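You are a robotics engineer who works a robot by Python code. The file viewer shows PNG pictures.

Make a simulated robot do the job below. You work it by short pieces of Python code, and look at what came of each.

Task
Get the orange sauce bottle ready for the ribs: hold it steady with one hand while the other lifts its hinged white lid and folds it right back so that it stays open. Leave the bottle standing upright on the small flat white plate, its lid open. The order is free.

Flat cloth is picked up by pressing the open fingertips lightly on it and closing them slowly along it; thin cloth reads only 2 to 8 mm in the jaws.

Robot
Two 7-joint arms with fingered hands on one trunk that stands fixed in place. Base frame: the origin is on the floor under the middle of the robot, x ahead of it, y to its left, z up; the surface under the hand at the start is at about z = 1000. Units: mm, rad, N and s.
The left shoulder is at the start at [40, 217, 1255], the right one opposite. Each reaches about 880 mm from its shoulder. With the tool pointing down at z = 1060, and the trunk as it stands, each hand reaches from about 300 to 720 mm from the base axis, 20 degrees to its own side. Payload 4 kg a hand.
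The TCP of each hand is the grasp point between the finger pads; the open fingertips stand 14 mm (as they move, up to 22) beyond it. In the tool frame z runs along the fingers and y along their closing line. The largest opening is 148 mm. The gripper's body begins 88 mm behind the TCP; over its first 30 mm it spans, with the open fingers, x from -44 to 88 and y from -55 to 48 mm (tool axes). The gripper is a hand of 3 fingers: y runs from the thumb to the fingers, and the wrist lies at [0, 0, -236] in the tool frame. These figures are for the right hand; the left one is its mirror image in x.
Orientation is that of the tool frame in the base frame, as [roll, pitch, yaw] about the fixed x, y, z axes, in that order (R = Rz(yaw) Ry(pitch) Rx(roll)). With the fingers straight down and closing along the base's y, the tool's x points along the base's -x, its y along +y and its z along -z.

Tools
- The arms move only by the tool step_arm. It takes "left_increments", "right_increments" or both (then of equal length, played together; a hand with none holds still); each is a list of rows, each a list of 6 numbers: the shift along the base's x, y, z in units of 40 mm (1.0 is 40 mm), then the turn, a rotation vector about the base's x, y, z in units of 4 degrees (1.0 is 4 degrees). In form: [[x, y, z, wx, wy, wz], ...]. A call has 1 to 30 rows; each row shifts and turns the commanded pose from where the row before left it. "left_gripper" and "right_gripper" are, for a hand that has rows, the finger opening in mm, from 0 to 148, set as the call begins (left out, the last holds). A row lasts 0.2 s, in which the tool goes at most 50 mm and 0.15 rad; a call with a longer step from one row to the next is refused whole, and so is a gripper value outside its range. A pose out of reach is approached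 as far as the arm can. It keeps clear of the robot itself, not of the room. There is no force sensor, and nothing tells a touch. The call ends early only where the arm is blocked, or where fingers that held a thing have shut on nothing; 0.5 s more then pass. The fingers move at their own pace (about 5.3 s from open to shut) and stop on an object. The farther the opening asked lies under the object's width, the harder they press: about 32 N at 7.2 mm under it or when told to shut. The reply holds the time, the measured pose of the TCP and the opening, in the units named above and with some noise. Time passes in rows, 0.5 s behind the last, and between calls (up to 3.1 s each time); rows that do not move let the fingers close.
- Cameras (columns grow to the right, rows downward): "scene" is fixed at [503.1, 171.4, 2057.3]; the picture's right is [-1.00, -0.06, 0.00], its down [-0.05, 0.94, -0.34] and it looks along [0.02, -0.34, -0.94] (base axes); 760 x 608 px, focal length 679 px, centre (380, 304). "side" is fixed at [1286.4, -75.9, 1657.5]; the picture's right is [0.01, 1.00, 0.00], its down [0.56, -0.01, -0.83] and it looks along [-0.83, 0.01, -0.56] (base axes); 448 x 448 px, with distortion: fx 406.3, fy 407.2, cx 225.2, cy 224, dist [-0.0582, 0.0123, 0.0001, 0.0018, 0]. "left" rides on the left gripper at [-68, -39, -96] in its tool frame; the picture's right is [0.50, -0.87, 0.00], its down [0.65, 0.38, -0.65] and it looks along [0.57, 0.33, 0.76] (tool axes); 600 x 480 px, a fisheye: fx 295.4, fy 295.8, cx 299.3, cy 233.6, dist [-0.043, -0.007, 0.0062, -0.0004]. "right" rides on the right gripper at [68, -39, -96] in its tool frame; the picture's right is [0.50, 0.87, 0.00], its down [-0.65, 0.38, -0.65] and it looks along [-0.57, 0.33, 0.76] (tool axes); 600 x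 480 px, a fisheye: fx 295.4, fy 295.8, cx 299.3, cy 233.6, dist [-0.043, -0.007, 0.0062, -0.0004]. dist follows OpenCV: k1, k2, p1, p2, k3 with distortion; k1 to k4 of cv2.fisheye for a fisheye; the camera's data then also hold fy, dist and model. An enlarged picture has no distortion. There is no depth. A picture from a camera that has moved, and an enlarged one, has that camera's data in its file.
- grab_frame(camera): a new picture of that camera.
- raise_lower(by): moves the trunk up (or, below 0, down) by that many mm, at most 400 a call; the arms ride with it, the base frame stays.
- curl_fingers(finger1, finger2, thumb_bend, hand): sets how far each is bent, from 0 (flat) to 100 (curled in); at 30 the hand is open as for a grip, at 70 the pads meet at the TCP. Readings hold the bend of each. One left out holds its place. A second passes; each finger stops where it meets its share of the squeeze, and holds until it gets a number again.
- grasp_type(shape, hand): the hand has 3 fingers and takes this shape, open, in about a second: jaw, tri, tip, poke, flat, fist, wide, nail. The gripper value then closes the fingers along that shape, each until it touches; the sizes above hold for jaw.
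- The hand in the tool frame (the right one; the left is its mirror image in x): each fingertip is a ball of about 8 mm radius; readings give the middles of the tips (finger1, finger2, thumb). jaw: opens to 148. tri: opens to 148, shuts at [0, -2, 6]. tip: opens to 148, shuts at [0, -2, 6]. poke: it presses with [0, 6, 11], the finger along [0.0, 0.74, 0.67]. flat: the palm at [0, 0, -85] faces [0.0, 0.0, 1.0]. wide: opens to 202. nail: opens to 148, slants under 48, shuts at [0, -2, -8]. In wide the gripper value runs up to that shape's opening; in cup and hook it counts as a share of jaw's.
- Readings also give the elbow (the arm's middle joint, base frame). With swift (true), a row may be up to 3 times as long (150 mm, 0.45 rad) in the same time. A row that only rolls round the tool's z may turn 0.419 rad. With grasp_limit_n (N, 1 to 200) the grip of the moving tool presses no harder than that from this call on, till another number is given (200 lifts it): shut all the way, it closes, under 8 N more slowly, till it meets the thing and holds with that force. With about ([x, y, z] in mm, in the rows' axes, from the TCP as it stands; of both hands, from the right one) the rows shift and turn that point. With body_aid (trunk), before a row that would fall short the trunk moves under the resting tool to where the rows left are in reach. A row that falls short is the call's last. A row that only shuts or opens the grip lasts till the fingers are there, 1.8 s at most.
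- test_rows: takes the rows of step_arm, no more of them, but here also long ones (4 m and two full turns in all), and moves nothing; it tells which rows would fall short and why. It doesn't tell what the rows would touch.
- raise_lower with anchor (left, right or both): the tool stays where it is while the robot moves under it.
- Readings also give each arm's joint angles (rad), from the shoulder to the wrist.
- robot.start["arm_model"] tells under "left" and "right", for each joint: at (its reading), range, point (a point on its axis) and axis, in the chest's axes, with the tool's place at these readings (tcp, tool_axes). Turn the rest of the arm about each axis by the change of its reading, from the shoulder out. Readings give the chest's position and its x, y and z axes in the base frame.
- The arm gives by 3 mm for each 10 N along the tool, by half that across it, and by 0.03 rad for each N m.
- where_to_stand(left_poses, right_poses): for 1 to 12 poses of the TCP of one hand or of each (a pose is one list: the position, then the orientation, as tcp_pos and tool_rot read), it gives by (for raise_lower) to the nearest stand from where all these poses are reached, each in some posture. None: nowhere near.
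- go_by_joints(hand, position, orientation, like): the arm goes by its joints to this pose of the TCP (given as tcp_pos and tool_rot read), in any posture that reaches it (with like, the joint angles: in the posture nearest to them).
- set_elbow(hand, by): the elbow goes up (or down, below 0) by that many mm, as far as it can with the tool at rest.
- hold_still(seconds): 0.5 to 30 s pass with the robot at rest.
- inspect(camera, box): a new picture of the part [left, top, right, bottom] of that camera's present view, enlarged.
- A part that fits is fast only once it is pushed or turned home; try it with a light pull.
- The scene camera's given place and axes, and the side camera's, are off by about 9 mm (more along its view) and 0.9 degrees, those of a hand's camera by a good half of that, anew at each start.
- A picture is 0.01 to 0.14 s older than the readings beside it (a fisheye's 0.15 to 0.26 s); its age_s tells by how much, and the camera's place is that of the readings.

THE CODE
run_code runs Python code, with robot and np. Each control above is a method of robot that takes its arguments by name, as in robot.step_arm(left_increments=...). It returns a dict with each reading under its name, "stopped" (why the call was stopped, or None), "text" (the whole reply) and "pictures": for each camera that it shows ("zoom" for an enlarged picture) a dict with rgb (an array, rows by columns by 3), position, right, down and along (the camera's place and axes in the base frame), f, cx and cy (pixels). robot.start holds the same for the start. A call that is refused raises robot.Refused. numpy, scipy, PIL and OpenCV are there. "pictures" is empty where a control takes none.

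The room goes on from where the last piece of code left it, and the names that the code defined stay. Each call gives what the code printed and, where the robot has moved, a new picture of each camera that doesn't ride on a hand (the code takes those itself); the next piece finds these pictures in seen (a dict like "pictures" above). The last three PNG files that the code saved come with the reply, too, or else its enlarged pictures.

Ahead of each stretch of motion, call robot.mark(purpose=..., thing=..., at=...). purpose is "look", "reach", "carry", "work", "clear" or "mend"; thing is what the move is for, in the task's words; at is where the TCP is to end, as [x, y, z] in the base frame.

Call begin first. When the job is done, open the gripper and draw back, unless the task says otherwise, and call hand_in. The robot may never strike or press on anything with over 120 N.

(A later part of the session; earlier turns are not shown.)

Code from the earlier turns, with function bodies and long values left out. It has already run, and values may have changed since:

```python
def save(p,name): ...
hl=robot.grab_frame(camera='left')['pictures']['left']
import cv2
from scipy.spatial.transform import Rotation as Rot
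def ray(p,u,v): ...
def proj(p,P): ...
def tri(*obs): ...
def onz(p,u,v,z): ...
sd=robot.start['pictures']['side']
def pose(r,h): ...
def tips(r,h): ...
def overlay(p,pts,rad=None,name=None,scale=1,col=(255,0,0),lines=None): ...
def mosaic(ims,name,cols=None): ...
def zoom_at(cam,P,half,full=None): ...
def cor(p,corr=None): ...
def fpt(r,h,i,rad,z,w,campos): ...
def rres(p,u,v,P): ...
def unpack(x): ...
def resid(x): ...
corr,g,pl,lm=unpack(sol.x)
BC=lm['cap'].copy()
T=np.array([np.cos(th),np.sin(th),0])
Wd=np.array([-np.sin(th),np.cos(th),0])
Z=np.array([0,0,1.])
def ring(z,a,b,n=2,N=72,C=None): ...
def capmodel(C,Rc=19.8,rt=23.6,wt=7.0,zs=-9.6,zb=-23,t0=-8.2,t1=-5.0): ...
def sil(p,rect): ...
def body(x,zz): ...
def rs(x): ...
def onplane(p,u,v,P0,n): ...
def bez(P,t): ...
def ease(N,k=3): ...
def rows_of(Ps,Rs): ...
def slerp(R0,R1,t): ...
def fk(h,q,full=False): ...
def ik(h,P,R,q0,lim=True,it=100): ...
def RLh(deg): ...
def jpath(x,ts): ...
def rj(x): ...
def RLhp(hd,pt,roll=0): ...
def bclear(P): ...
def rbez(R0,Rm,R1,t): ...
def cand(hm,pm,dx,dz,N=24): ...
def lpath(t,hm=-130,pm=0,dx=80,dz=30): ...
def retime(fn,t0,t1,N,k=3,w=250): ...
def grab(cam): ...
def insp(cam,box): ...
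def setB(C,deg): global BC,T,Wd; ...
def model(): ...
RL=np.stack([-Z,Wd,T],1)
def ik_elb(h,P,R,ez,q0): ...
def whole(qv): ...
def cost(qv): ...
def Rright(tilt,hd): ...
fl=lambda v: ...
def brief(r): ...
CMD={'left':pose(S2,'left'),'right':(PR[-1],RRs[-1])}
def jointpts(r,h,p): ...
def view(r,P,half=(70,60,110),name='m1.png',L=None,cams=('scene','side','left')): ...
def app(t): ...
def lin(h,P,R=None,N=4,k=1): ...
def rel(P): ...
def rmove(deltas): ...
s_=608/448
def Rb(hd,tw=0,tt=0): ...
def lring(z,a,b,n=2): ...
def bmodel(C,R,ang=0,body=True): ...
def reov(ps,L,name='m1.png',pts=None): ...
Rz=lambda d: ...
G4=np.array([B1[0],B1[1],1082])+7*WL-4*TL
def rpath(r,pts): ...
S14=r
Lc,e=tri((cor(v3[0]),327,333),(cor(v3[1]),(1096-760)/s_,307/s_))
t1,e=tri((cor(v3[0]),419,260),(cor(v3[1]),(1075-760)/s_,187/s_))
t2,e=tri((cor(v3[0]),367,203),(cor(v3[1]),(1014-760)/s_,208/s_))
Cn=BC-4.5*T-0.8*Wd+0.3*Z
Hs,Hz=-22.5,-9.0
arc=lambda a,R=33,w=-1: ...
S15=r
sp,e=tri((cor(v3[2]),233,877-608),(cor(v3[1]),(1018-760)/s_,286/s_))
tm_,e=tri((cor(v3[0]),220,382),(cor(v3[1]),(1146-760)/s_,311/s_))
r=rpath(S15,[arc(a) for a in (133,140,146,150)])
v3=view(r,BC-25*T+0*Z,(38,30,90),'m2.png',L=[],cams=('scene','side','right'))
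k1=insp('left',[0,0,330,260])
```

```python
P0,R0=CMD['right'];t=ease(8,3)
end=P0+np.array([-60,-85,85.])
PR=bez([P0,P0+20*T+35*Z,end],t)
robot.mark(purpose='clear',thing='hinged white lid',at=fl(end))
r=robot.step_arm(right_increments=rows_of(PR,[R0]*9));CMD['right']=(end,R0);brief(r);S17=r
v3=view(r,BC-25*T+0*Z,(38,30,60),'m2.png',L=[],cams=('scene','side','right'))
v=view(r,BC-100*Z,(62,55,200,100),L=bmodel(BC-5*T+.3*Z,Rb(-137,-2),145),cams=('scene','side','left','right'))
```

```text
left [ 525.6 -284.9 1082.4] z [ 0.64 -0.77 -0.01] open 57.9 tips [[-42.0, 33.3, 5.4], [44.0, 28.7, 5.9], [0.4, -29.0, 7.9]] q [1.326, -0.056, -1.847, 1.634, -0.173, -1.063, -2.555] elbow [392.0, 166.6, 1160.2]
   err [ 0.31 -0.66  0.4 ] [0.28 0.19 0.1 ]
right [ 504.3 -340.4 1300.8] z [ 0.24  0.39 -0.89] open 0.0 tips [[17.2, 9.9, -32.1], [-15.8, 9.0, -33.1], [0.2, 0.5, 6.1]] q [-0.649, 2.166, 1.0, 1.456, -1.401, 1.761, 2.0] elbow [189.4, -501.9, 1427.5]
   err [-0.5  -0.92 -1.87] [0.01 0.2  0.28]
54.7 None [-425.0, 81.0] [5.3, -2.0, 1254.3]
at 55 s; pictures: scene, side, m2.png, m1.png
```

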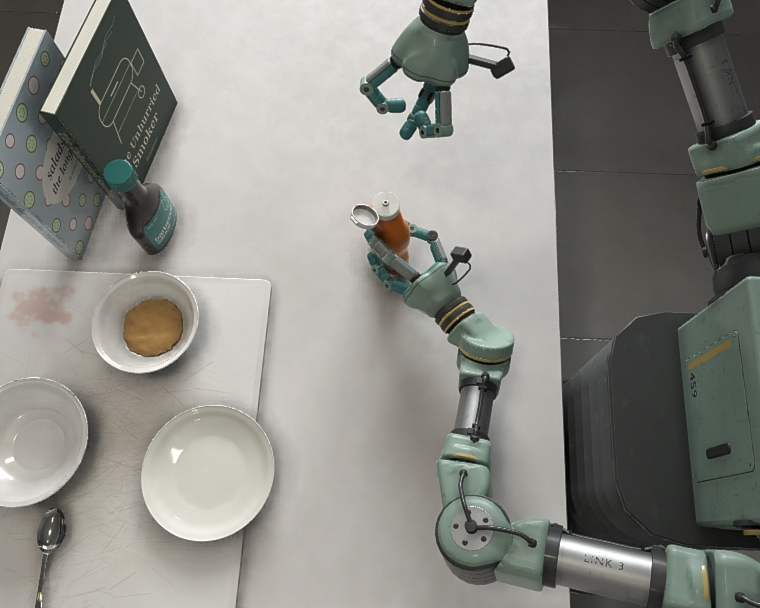

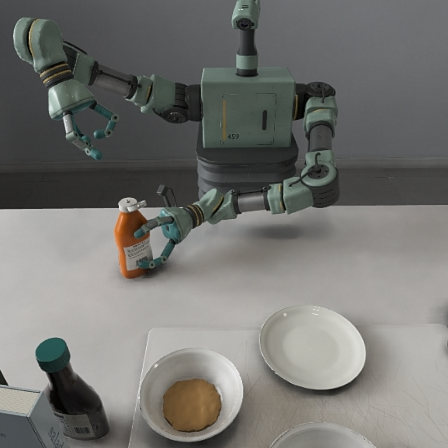

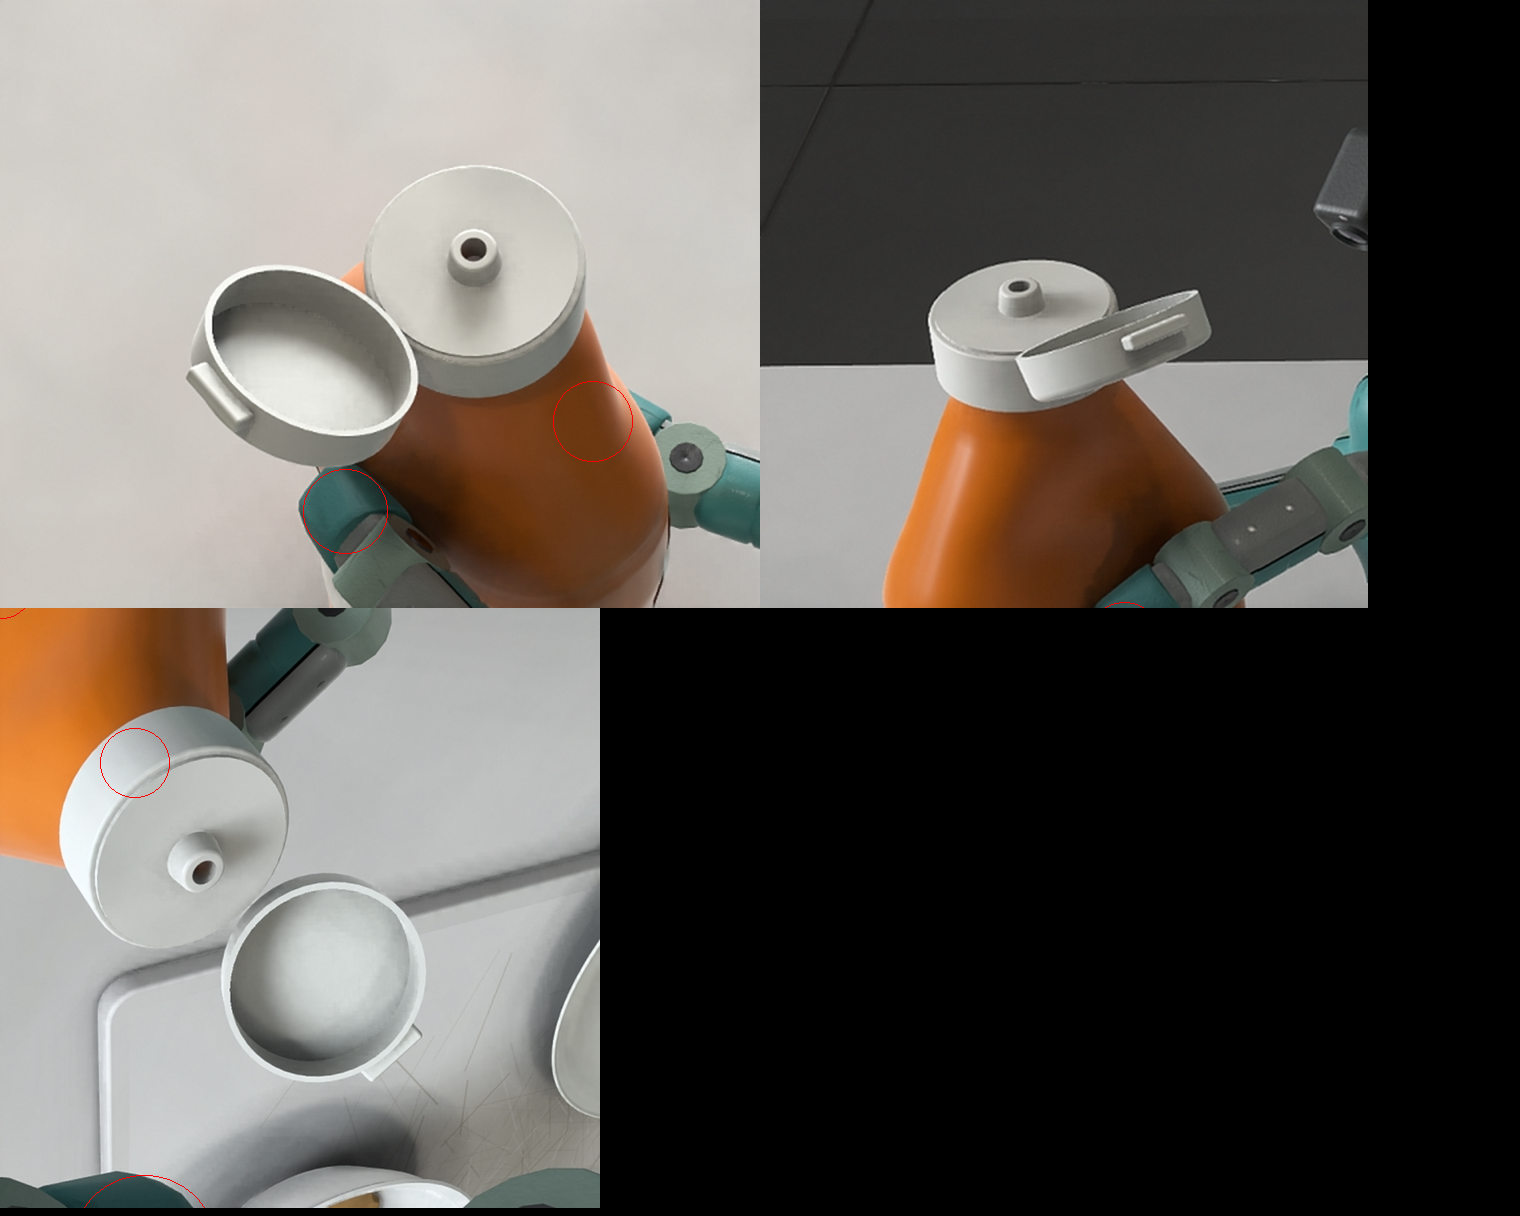

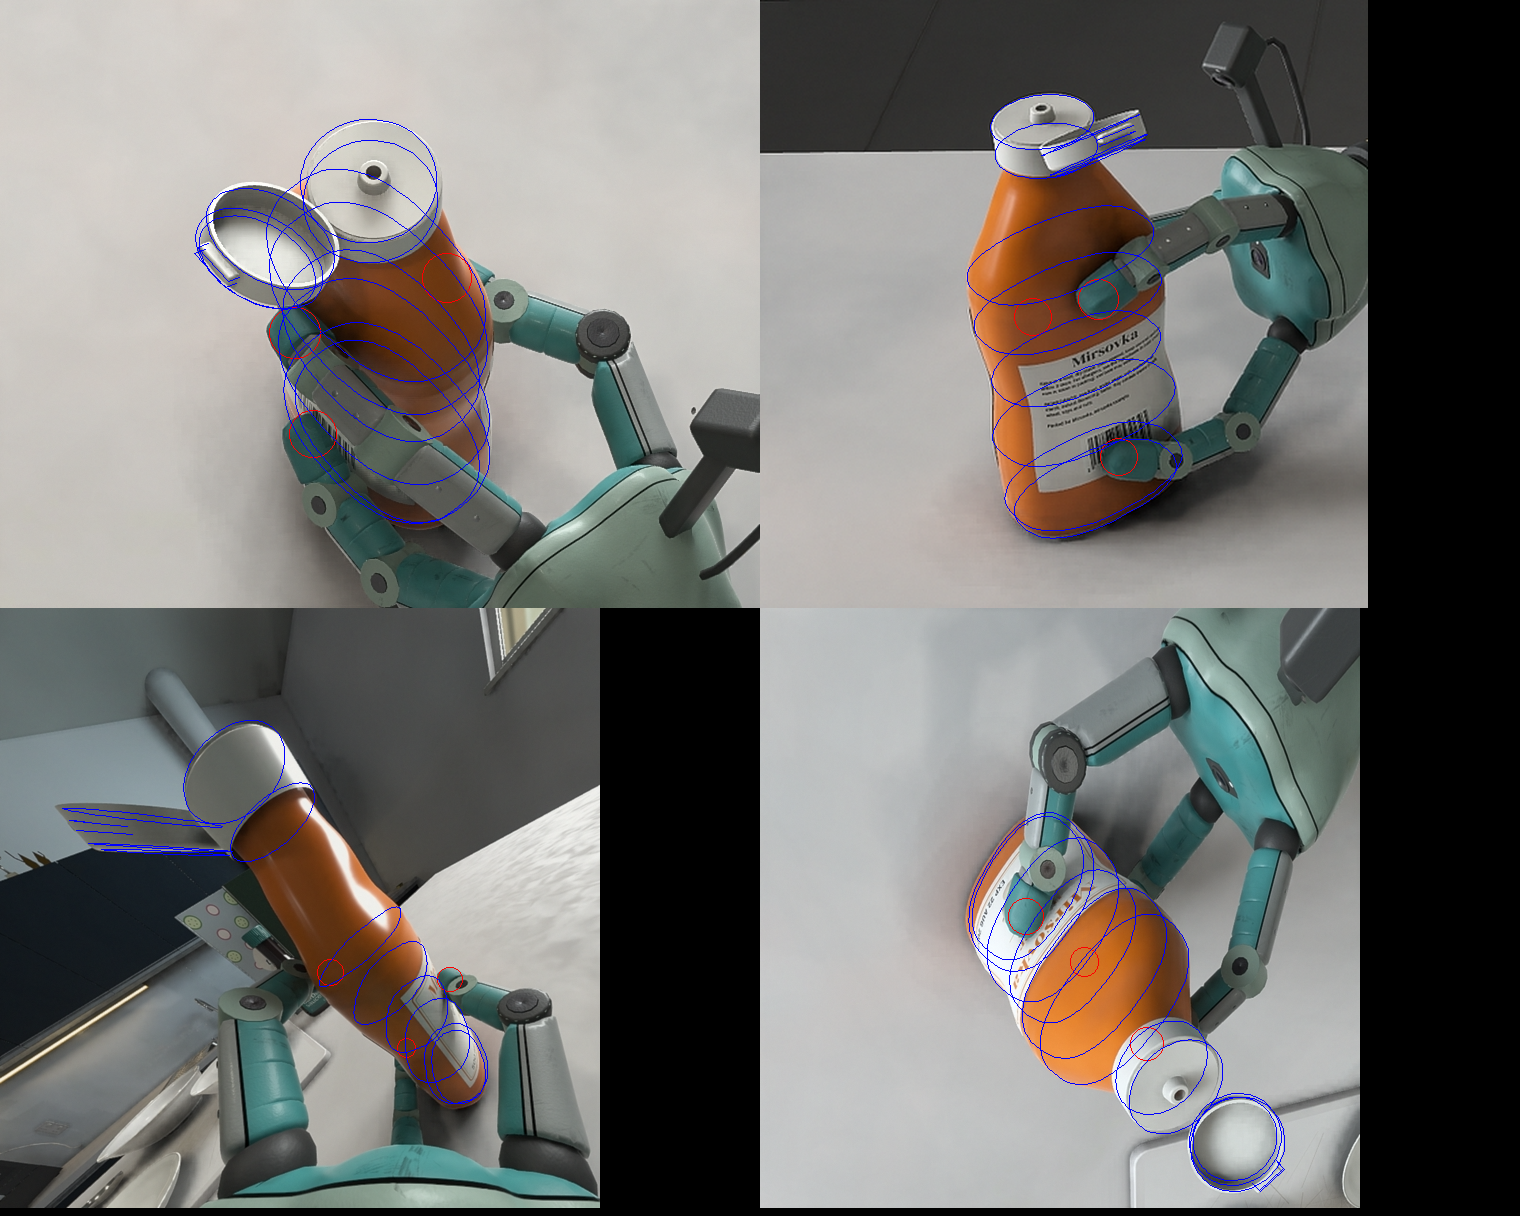

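```python
Bg=np.array([528.6,-288.0,1082]);off=(Bg-pose(S17,'left')[0])@RL;print(off)
RF=RLh(-10)@Rot.from_euler('z',1.6,degrees=True).as_matrix()
ax=Rb(-137,-2)[:,2];print('axis now',ax.round(3),'axis then',(RF@RL.T@ax)*100)
PF=np.array([pl[0],pl[1],1098.5])-RF@off
def carry(t):
    return bez([G4,G4+[0,0,70],G4+[40,110,75],PF+[-70,-50,65],PF+[0,0,65],PF+[0,0,14]],t),slerp(RL,RF,np.clip((t-.1)/.75,0,1))
PL,RLs=retime(carry,0,1,24,k=5,w=100)
q=np.array(S17['left_joint angles'])
for P_,R_ in zip(PL,RLs):
    q,e=ik('left',P_,R_,q,False);print(P_.round(),round(np.linalg.norm(P_[:2]-pl[:2])),round(P_[2]-82.5),q,fk('left',q,True)[2][3].round())
rowsL=rows_of(PL,RLs);print(np.linalg.norm(np.array(rowsL)[:,:3],axis=1).max()*40)
print(robot.test_rows(left_increments=rowsL+rows_of([PL[-1],PF,PF-100*RF[:,2]+40*Z],[RF]*3))['text'])
print('yellow',onz(cor(hl),66,222,1000),'bowls',onz(cor(hl),57,100,1040),onz(cor(hl),48,187,1040))
circ=lambda R_,z:np.c_[pl[0]+R_*np.cos(np.linspace(0,6.2832,73)),pl[1]+R_*np.sin(np.linspace(0,6.2832,73)),np.full(73,z)]
LP=[circ(pl[3],pl[2]),circ(54.5,1016)]
v=view(S17,[pl[0],pl[1],1025],(80,65),L=LP,cams=('scene','side'))
```

```text
[0.4  0.31 4.3 ]
axis now [0.03 0.02 1.  ] axis then [ -0.06   0.71 100.  ]
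[ 525. -284. 1082.] 450 1000 [ 1.32 -0.06 -1.85  1.61 -0.19 -1.04 -2.54] [ 390.  165. 1157.]
[ 525. -284. 1087.] 450 1005 [ 1.33 -0.06 -1.85  1.62 -0.18 -1.04 -2.55] [ 391.  166. 1161.]
[ 526. -282. 1097.] 448 1014 [ 1.35 -0.05 -1.84  1.64 -0.15 -1.05 -2.56] [ 393.  168. 1168.]
[ 529. -275. 1110.] 440 1027 [ 1.38 -0.03 -1.83  1.67 -0.12 -1.05 -2.57] [ 396.  176. 1178.]
[ 536. -261. 1122.] 425 1039 [ 1.4  -0.01 -1.81  1.71 -0.06 -1.11 -2.59] [ 399.  184. 1184.]
[ 545. -241. 1132.] 403 1049 [ 1.41  0.03 -1.79  1.76 -0.   -1.17 -2.6 ] [ 400.  197. 1189.]
[ 556. -220. 1138.] 379 1056 [ 1.42  0.07 -1.78  1.79  0.03 -1.21 -2.61] [ 401.  211. 1193.]
[ 568. -198. 1143.] 355 1061 [ 1.43  0.11 -1.77  1.81  0.06 -1.24 -2.61] [ 402.  226. 1196.]
[ 580. -177. 1147.] 331 1064 [ 1.43  0.15 -1.76  1.83  0.07 -1.25 -2.61] [ 402.  241. 1199.]
[ 593. -155. 1150.] 306 1067 [ 1.44  0.19 -1.76  1.84  0.08 -1.26 -2.61] [ 401.  256. 1202.]
[ 606. -134. 1152.] 282 1070 [ 1.45  0.23 -1.76  1.85  0.08 -1.25 -2.61] [ 399.  270. 1205.]
[ 619. -113. 1154.] 257 1071 [ 1.46  0.27 -1.76  1.85  0.08 -1.24 -2.61] [ 397.  284. 1208.]
[ 632.  -92. 1155.] 232 1073 [ 1.46  0.3  -1.76  1.84  0.08 -1.23 -2.61] [ 395.  297. 1211.]
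[ 646.  -72. 1156.] 207 1074 [ 1.47  0.34 -1.76  1.83  0.07 -1.21 -2.6 ] [ 392.  309. 1213.]
[ 660.  -51. 1157.] 183 1074 [ 1.48  0.37 -1.76  1.81  0.07 -1.19 -2.6 ] [ 389.  319. 1215.]
[ 675.  -31. 1157.] 158 1074 [ 1.48  0.39 -1.76  1.78  0.06 -1.17 -2.6 ] [ 387.  329. 1217.]
[ 690.  -11. 1156.] 133 1074 [ 1.48  0.42 -1.77  1.75  0.05 -1.15 -2.59] [ 384.  336. 1219.]
[ 705.    9. 1155.] 108 1073 [ 1.49  0.43 -1.77  1.71  0.05 -1.13 -2.59] [ 382.  342. 1219.]
[ 720.   29. 1154.] 84 1071 [ 1.49  0.45 -1.77  1.67  0.04 -1.12 -2.58] [ 381.  346. 1219.]
[ 736.   47. 1151.] 59 1068 [ 1.48  0.45 -1.77  1.62  0.03 -1.11 -2.58] [ 380.  348. 1218.]
[ 752.   65. 1145.] 35 1063 [ 1.47  0.44 -1.77  1.56  0.03 -1.11 -2.57] [ 380.  345. 1214.]
[ 764.   78. 1138.] 18 1055 [ 1.46  0.43 -1.77  1.5   0.02 -1.1  -2.56] [ 381.  343. 1209.]
[ 772.   85. 1127.] 7 1045 [ 1.44  0.43 -1.78  1.45 -0.03 -1.05 -2.54] [ 380.  342. 1204.]
[ 775.   87. 1118.] 5 1035 [ 1.43  0.43 -1.78  1.43 -0.06 -1.04 -2.52] [ 380.  341. 1199.]
[ 775.   88. 1113.] 4 1030 [ 1.42  0.43 -1.78  1.42 -0.07 -1.04 -2.51] [ 380.  340. 1195.]
24.94301127204469
every row is in reach
left fingertips at the last pose, as now bent (base frame): [[687.0, 135.0, 1182.0], [687.0, 134.0, 1096.0], [679.0, 76.0, 1138.0]]
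yellow [ 514.38  769.03 1000.  ] bowls [ 717.26  444.57 1040.  ] [ 614.18  659.48 1040.  ]
at 55 s; pictures: scene, side, m1.png
```

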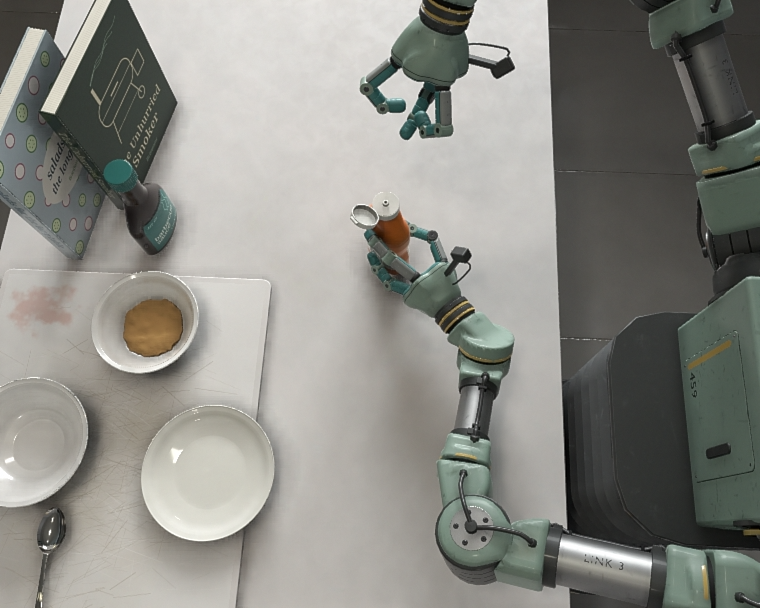

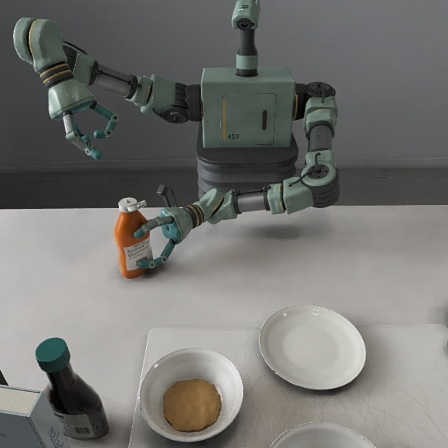

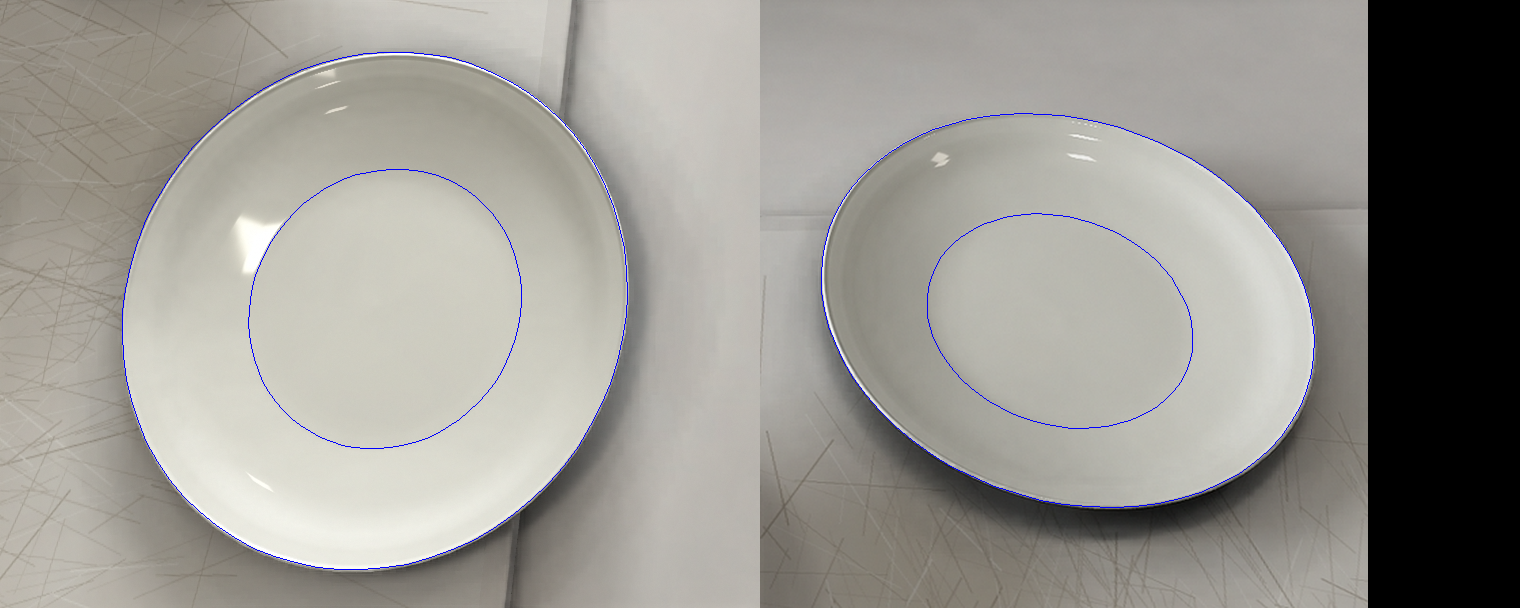

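```python
robot.mark(purpose='carry',thing='orange sauce bottle',at=fl(PF))
r=robot.step_arm(left_increments=rowsL);CMD['left']=(PL[-1],RLs[-1]);brief(r);S18=r
p0,R0=pose(S17,'left');p1,R1=pose(r,'left')
Cq=p1+R1@R0.T@(BC-4*T-.6*Wd+.3*Z-p0);Rq=R1@R0.T@Rb(-137,-1.7)
print(Cq,Cq+Rq@[0,0,-205.3])
v=view(r,Cq-105*Z,(85,75,220,60),L=bmodel(Cq,Rq,147)+LP,cams=('scene','side','left'))
```

```text
left [ 776.5   86.8 1112.9] z [ 0.98 -0.17 -0.  ] open 58.1 tips [[-40.1, 31.9, 4.2], [44.0, 28.7, 5.9], [0.4, -29.0, 7.9]] q [1.419, 0.438, -1.777, 1.454, -0.061, -1.058, -2.52] elbow [376.4, 346.4, 1198.6]
   err [ 1.28 -0.92  0.01] [ 0.18  0.1  -0.02]
right [ 504.4 -340.5 1301. ] z [ 0.24  0.39 -0.89] open 0.0 tips [[17.2, 9.9, -32.1], [-15.8, 9.0, -33.1], [0.2, 0.5, 6.1]] q [-0.644, 2.161, 0.997, 1.459, -1.403, 1.765, 1.998] elbow [186.7, -510.0, 1426.3]
   err [-0.4  -1.02 -1.67] [0.01 0.2  0.28]
60.0 None [-425.0, 81.0] [7.4, -0.3, 1255.5]
[ 779.69   87.   1235.81] [ 780.72   86.92 1030.52]
at 60 s; pictures: scene, side, m1.png
```

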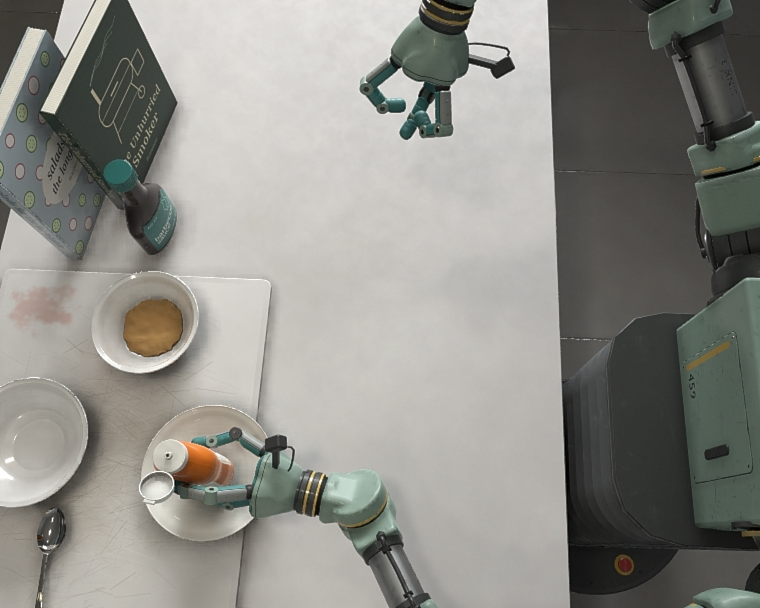

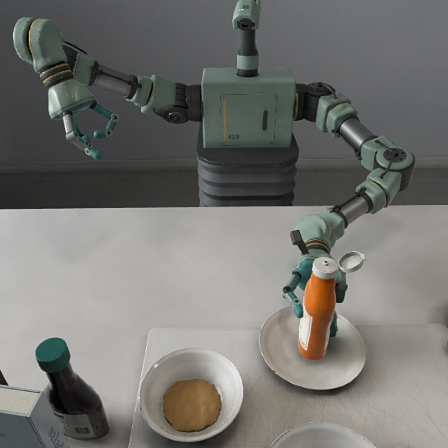

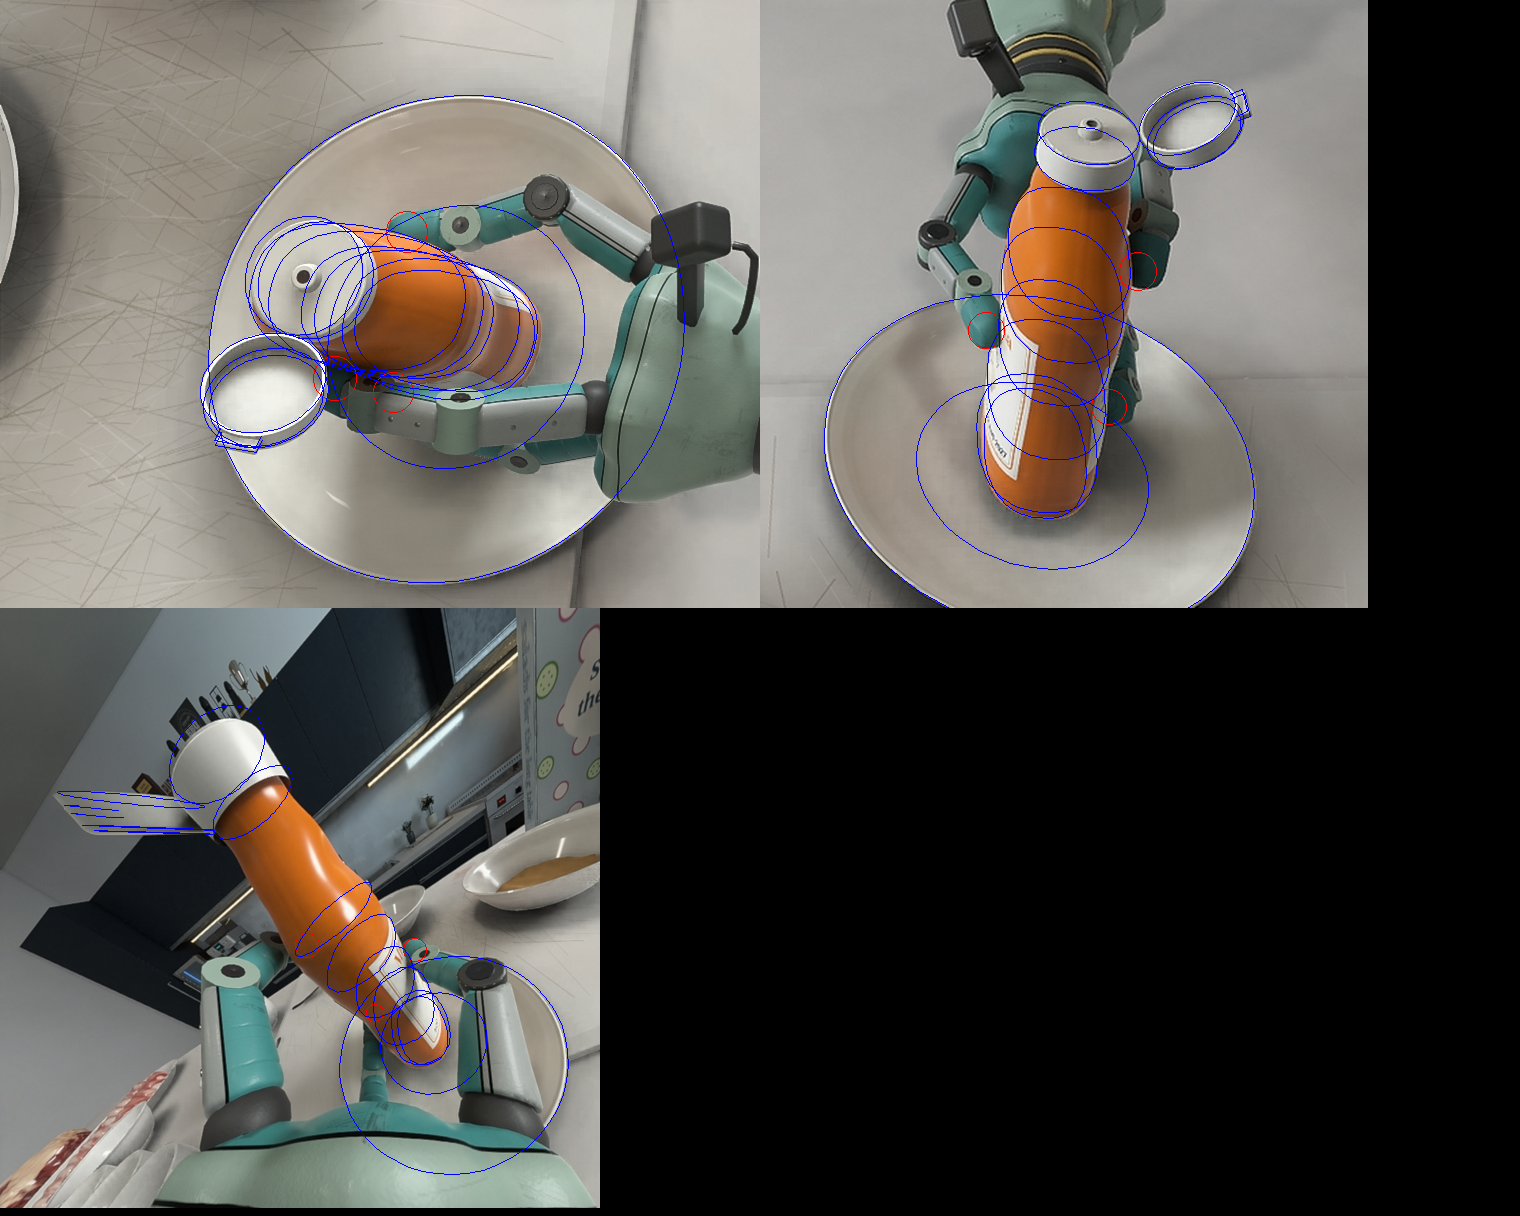

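```python
w0=view(r,Cq-5*Z,(22,22),'m2.png',L=[],cams=('scene','side'));k0=insp('left',[200,230,440,420])
Pd=CMD['left'][0]+[-0.8,0.3,-15.5]
r=robot.step_arm(left_increments=lin('left',Pd,N=6,k=2));CMD['left']=(Pd,RF);brief(r);S19=r
w1=view(r,Cq-5*Z,(22,22),'m2.png',L=[],cams=('scene','side'));k1=insp('left',[200,230,440,420])
mosaic([overlay(p,None,scale={'scene':1,'side':608/448}[p['cam']]) for p in w0+w1],'m2.png',2)
k2=zoom_at('side',[pl[0],pl[1],1020],30,cor(sd))
mosaic([overlay(k0,None),overlay(k1,None),overlay(k2,None,scale=1.3)],'m1.png',3)
```

```text
left [ 774.3   87.7 1099.8] z [ 0.98 -0.17  0.  ] open 58.2 tips [[-40.1, 31.9, 4.2], [44.0, 28.7, 5.9], [0.4, -29.0, 7.9]] q [1.395, 0.433, -1.777, 1.436, -0.096, -1.056, -2.499] elbow [377.9, 343.1, 1189.6]
   err [-0.12 -0.32  2.41] [ 0.1  -0.07  0.03]
right [ 503.8 -340.7 1301.2] z [ 0.24  0.39 -0.89] open 0.0 tips [[17.2, 9.9, -32.1], [-15.8, 9.0, -33.1], [0.2, 0.5, 6.1]] q [-0.644, 2.161, 0.997, 1.457, -1.403, 1.765, 1.998] elbow [186.7, -510.0, 1426.3]
   err [-1.   -1.22 -1.47] [0.01 0.2  0.28]
61.5 None [-425.0, 81.0] [6.2, -1.5, 1254.2]
at 62 s; pictures: scene, side, m2.png, m1.png
```

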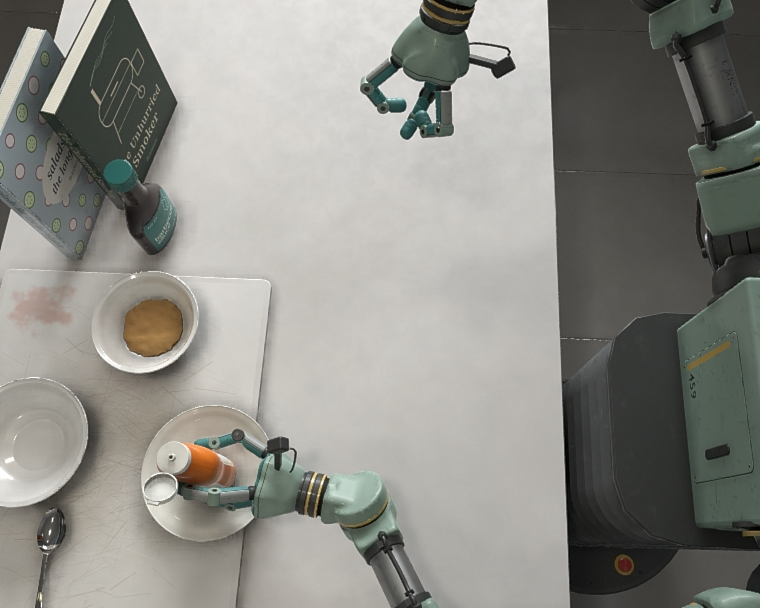

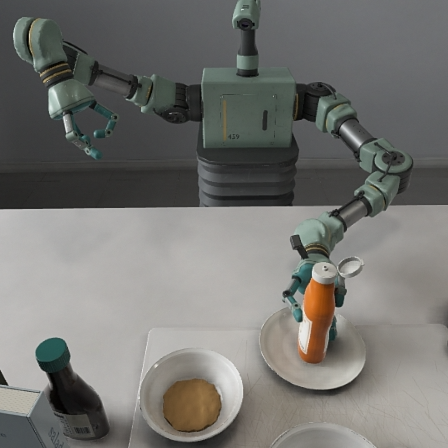

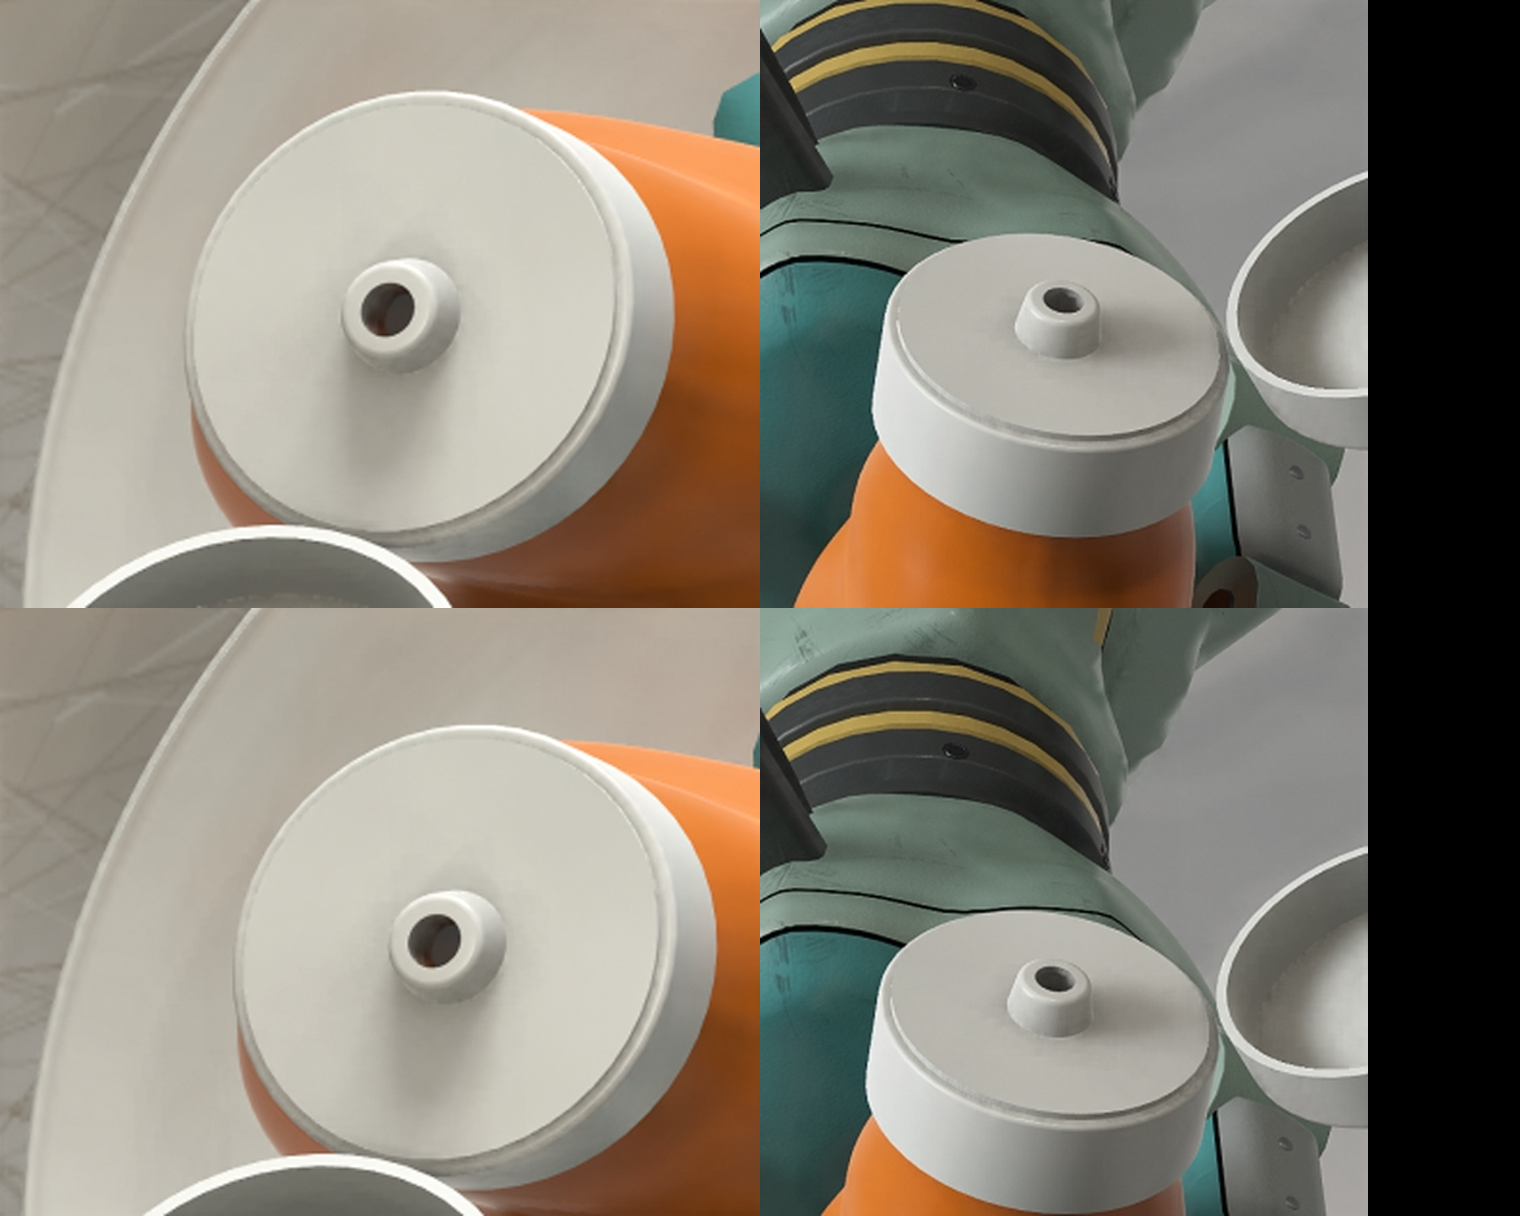

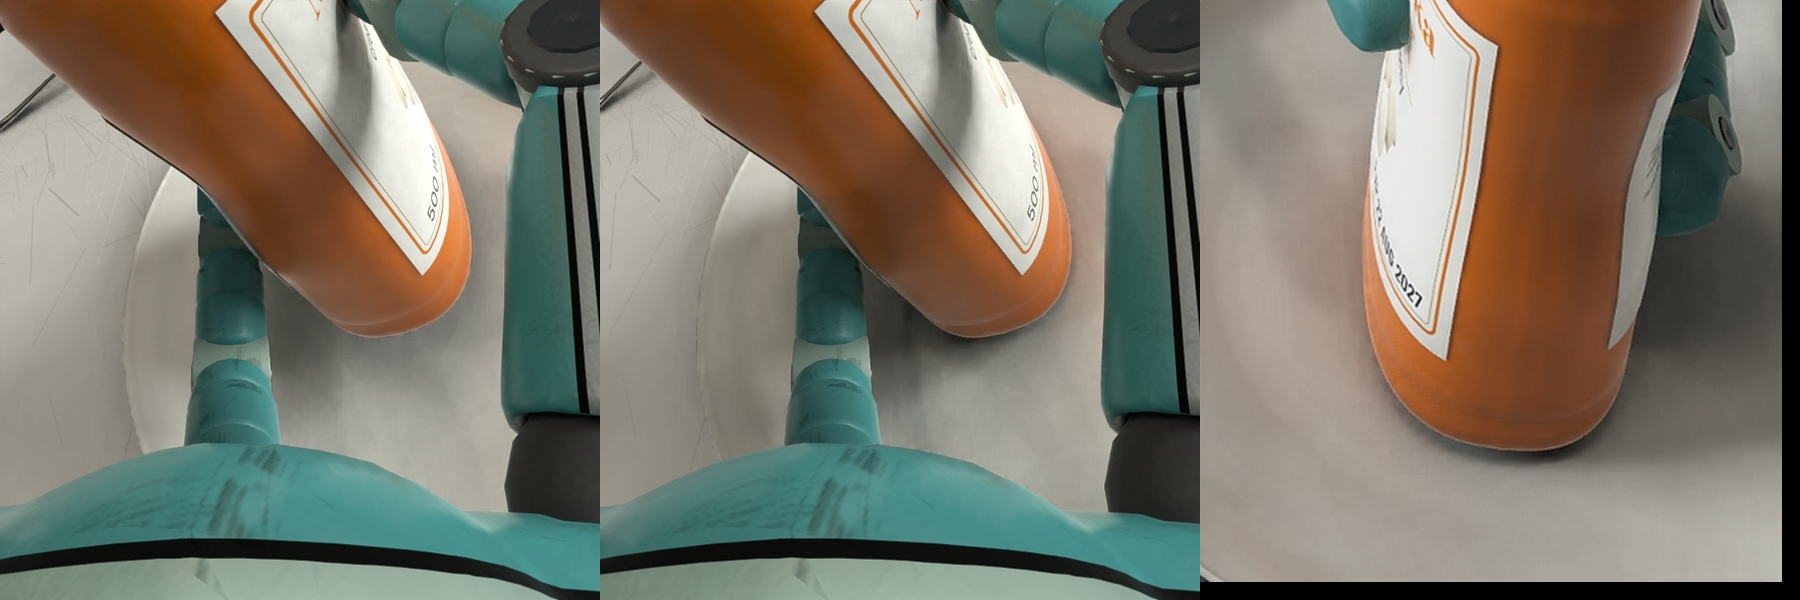

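```python
print(tri((cor(w0[0]),387,309),(cor(w0[1]),(1062-760)/s_,300/s_)),tri((cor(w1[0]),434,940-608),(cor(w1[1]),(1054-760)/s_,(979-608)/s_)))
Pd=CMD['left'][0]+[0,0,-3]
r=robot.step_arm(left_increments=lin('left',Pd,N=2));CMD['left']=(Pd,RF);brief(r);S20=r
w2=view(r,Cq-5*Z,(22,22),'m2.png',L=[],cams=('scene','side'));k3=insp('left',[200,230,440,420])
k2=zoom_at('side',[pl[0],pl[1],1020],30,cor(sd))
mosaic([overlay(k1,None),overlay(k3,None),overlay(k2,None,scale=1.3)],'m1.png',3)
gray=lambda p:cv2.cvtColor(np.asarray(p['rgb']).astype(np.uint8),cv2.COLOR_RGB2GRAY).astype(np.float32)[120:290,340:460]
print(cv2.phaseCorrelate(gray(k0),gray(k1)),cv2.phaseCorrelate(gray(k0),gray(k3)))
```

```text
(array([ 778.67,   87.85, 1229.74]), [0.0, 0.0]) (array([ 777.93,   88.54, 1218.19]), [0.1, 0.1])
left [ 774.7   88.3 1100.2] z [ 0.98 -0.17  0.  ] open 57.6 tips [[-41.7, 31.8, 4.9], [43.3, 28.2, 5.6], [0.4, -29.0, 7.9]] q [1.393, 0.431, -1.777, 1.429, -0.098, -1.054, -2.498] elbow [377.7, 340.2, 1188.8]
   err [0.28 0.28 5.81] [ 0.04 -0.08  0.09]
right [ 503.7 -340.  1301.8] z [ 0.24  0.39 -0.89] open 0.0 tips [[17.2, 9.9, -32.1], [-15.8, 9.0, -33.1], [0.2, 0.5, 6.1]] q [-0.646, 2.162, 0.997, 1.456, -1.401, 1.763, 1.998] elbow [186.7, -510.0, 1426.3]
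   err [-1.1  -0.52 -0.87] [0.01 0.2  0.28]
62.2 None [-425.0, 81.0] [5.7, 0.1, 1255.3]
((-0.060130875280911766, -0.2516922507934254), 0.9608496307443689) ((-0.7427258356306581, -0.7375943920207675), 0.9341000154283312)
at 62 s; pictures: scene, side, m2.png, m1.png
```

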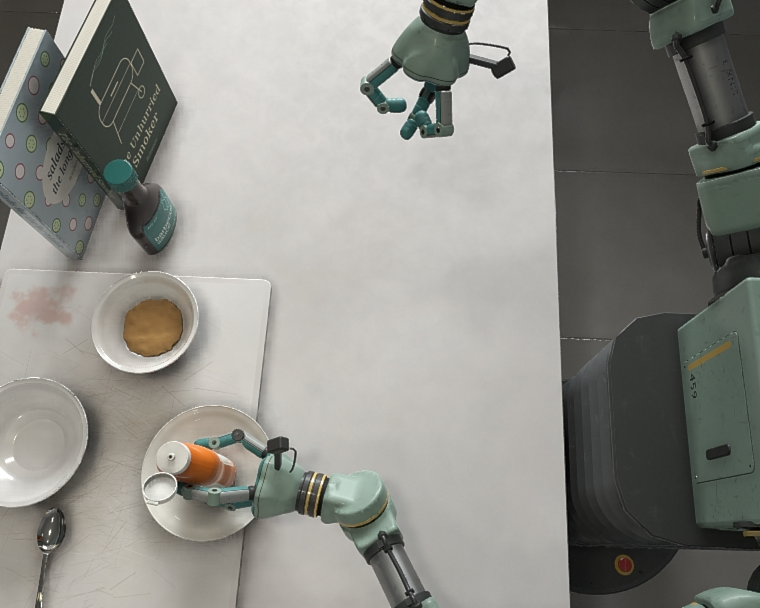

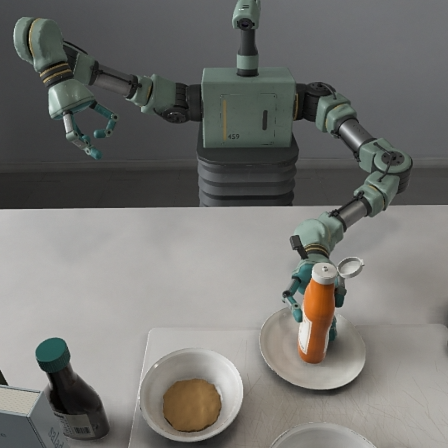

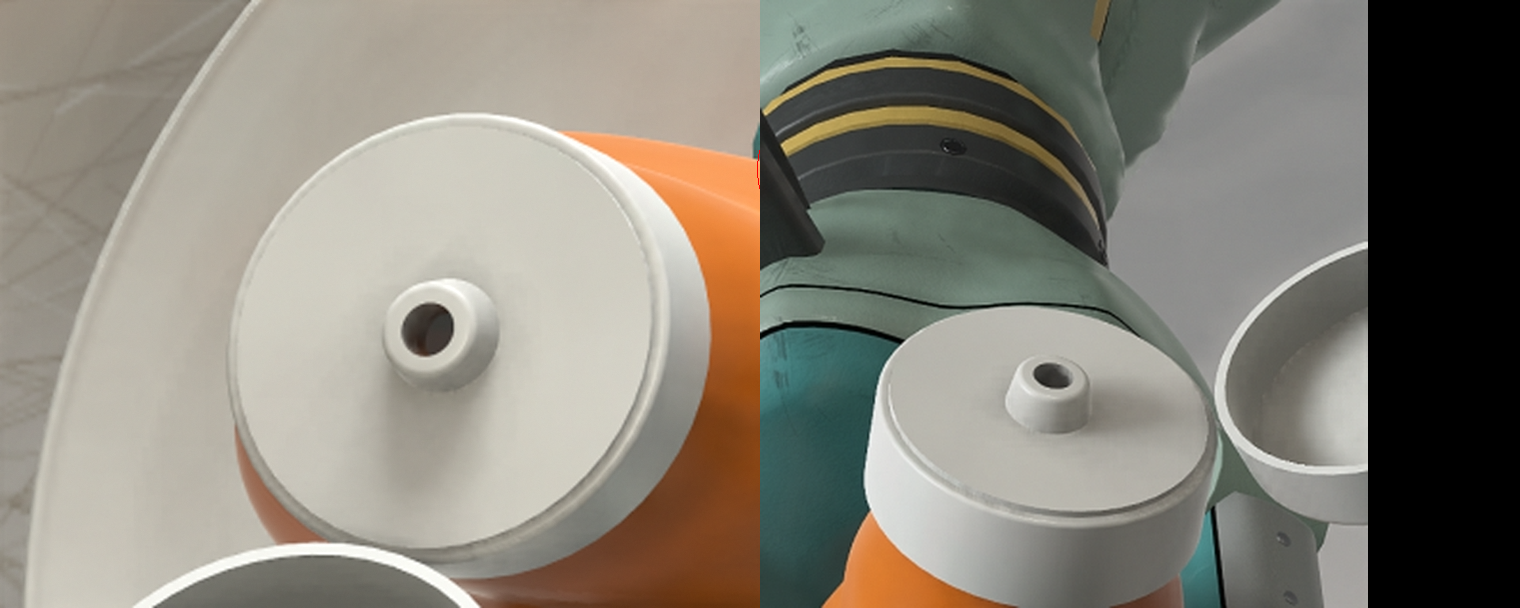

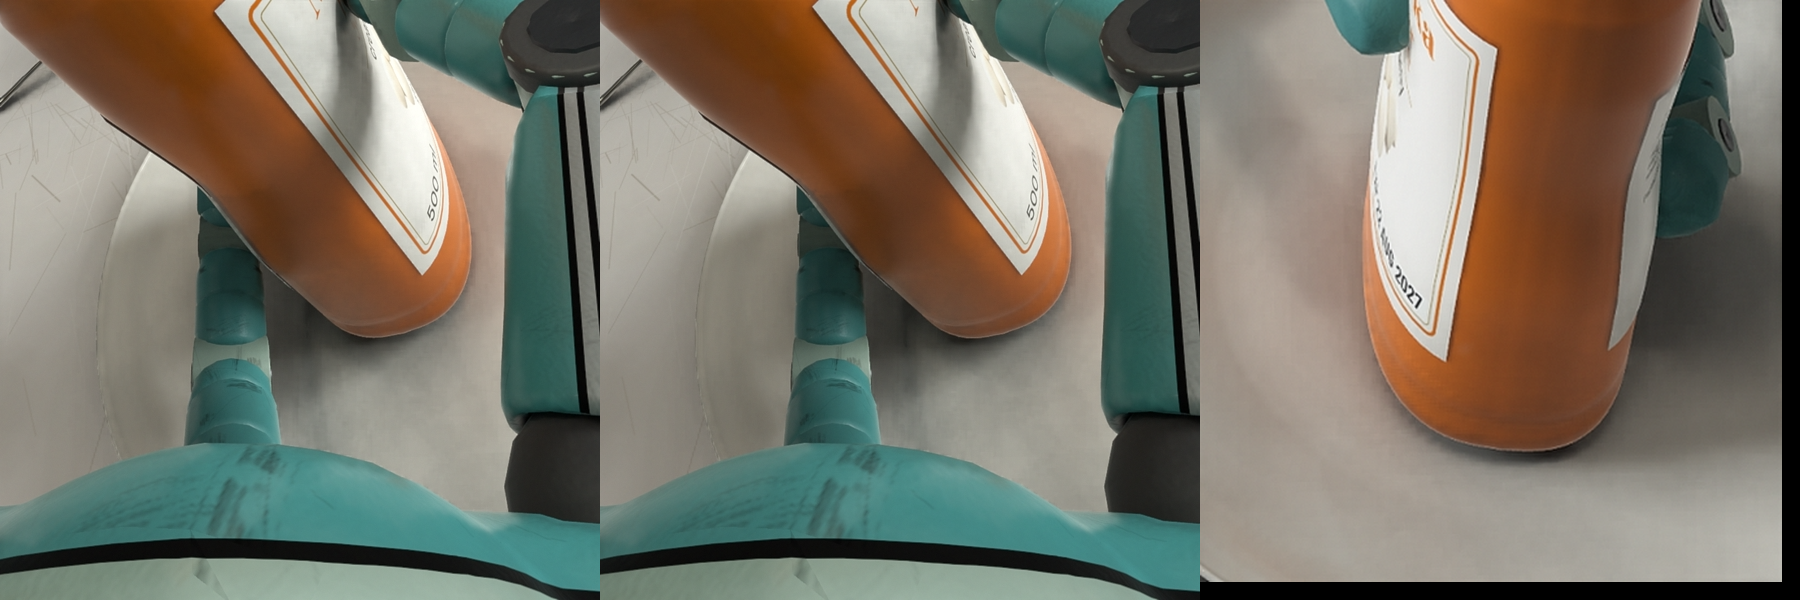

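```python
back=np.array(S20['left_tcp_pos'])-150*RF[:,2]+7*RF[:,1]+75*Z
robot.mark(purpose='clear',thing='orange sauce bottle',at=fl(back))
r=robot.curl_fingers(finger1=38,finger2=38,thumb_bend=49,hand='left');brief(r);S21=r
Cq=np.array([778.3,88.3,1221.3])
v=view(r,Cq-105*Z,(85,75,200),L=bmodel(Cq,Rb(-97),147)+LP,cams=('scene','side','left'))
```

```text
left [ 773.7   88.1 1094.6] z [ 0.98 -0.17 -0.  ] open 84.9 tips [[-58.4, 33.7, 6.2], [58.0, 33.4, 5.9], [-0.1, -47.2, 6.0]] q [1.384, 0.431, -1.778, 1.429, -0.106, -1.056, -2.492] elbow [379.4, 339.4, 1180.7]
   err [-0.72  0.08  0.21] [0.17 0.03 0.03]
right [ 504.1 -340.  1301.6] z [ 0.24  0.39 -0.89] open 0.0 tips [[17.2, 9.9, -32.1], [-15.8, 9.0, -33.1], [0.2, 0.5, 6.1]] q [-0.646, 2.162, 0.997, 1.456, -1.401, 1.765, 1.998] elbow [186.7, -510.0, 1426.3]
   err [-0.7  -0.52 -1.07] [0.01 0.2  0.28]
63.5 None [-425.0, 81.0] [5.7, -1.8, 1254.3]
at 64 s; pictures: scene, side, m1.png
```

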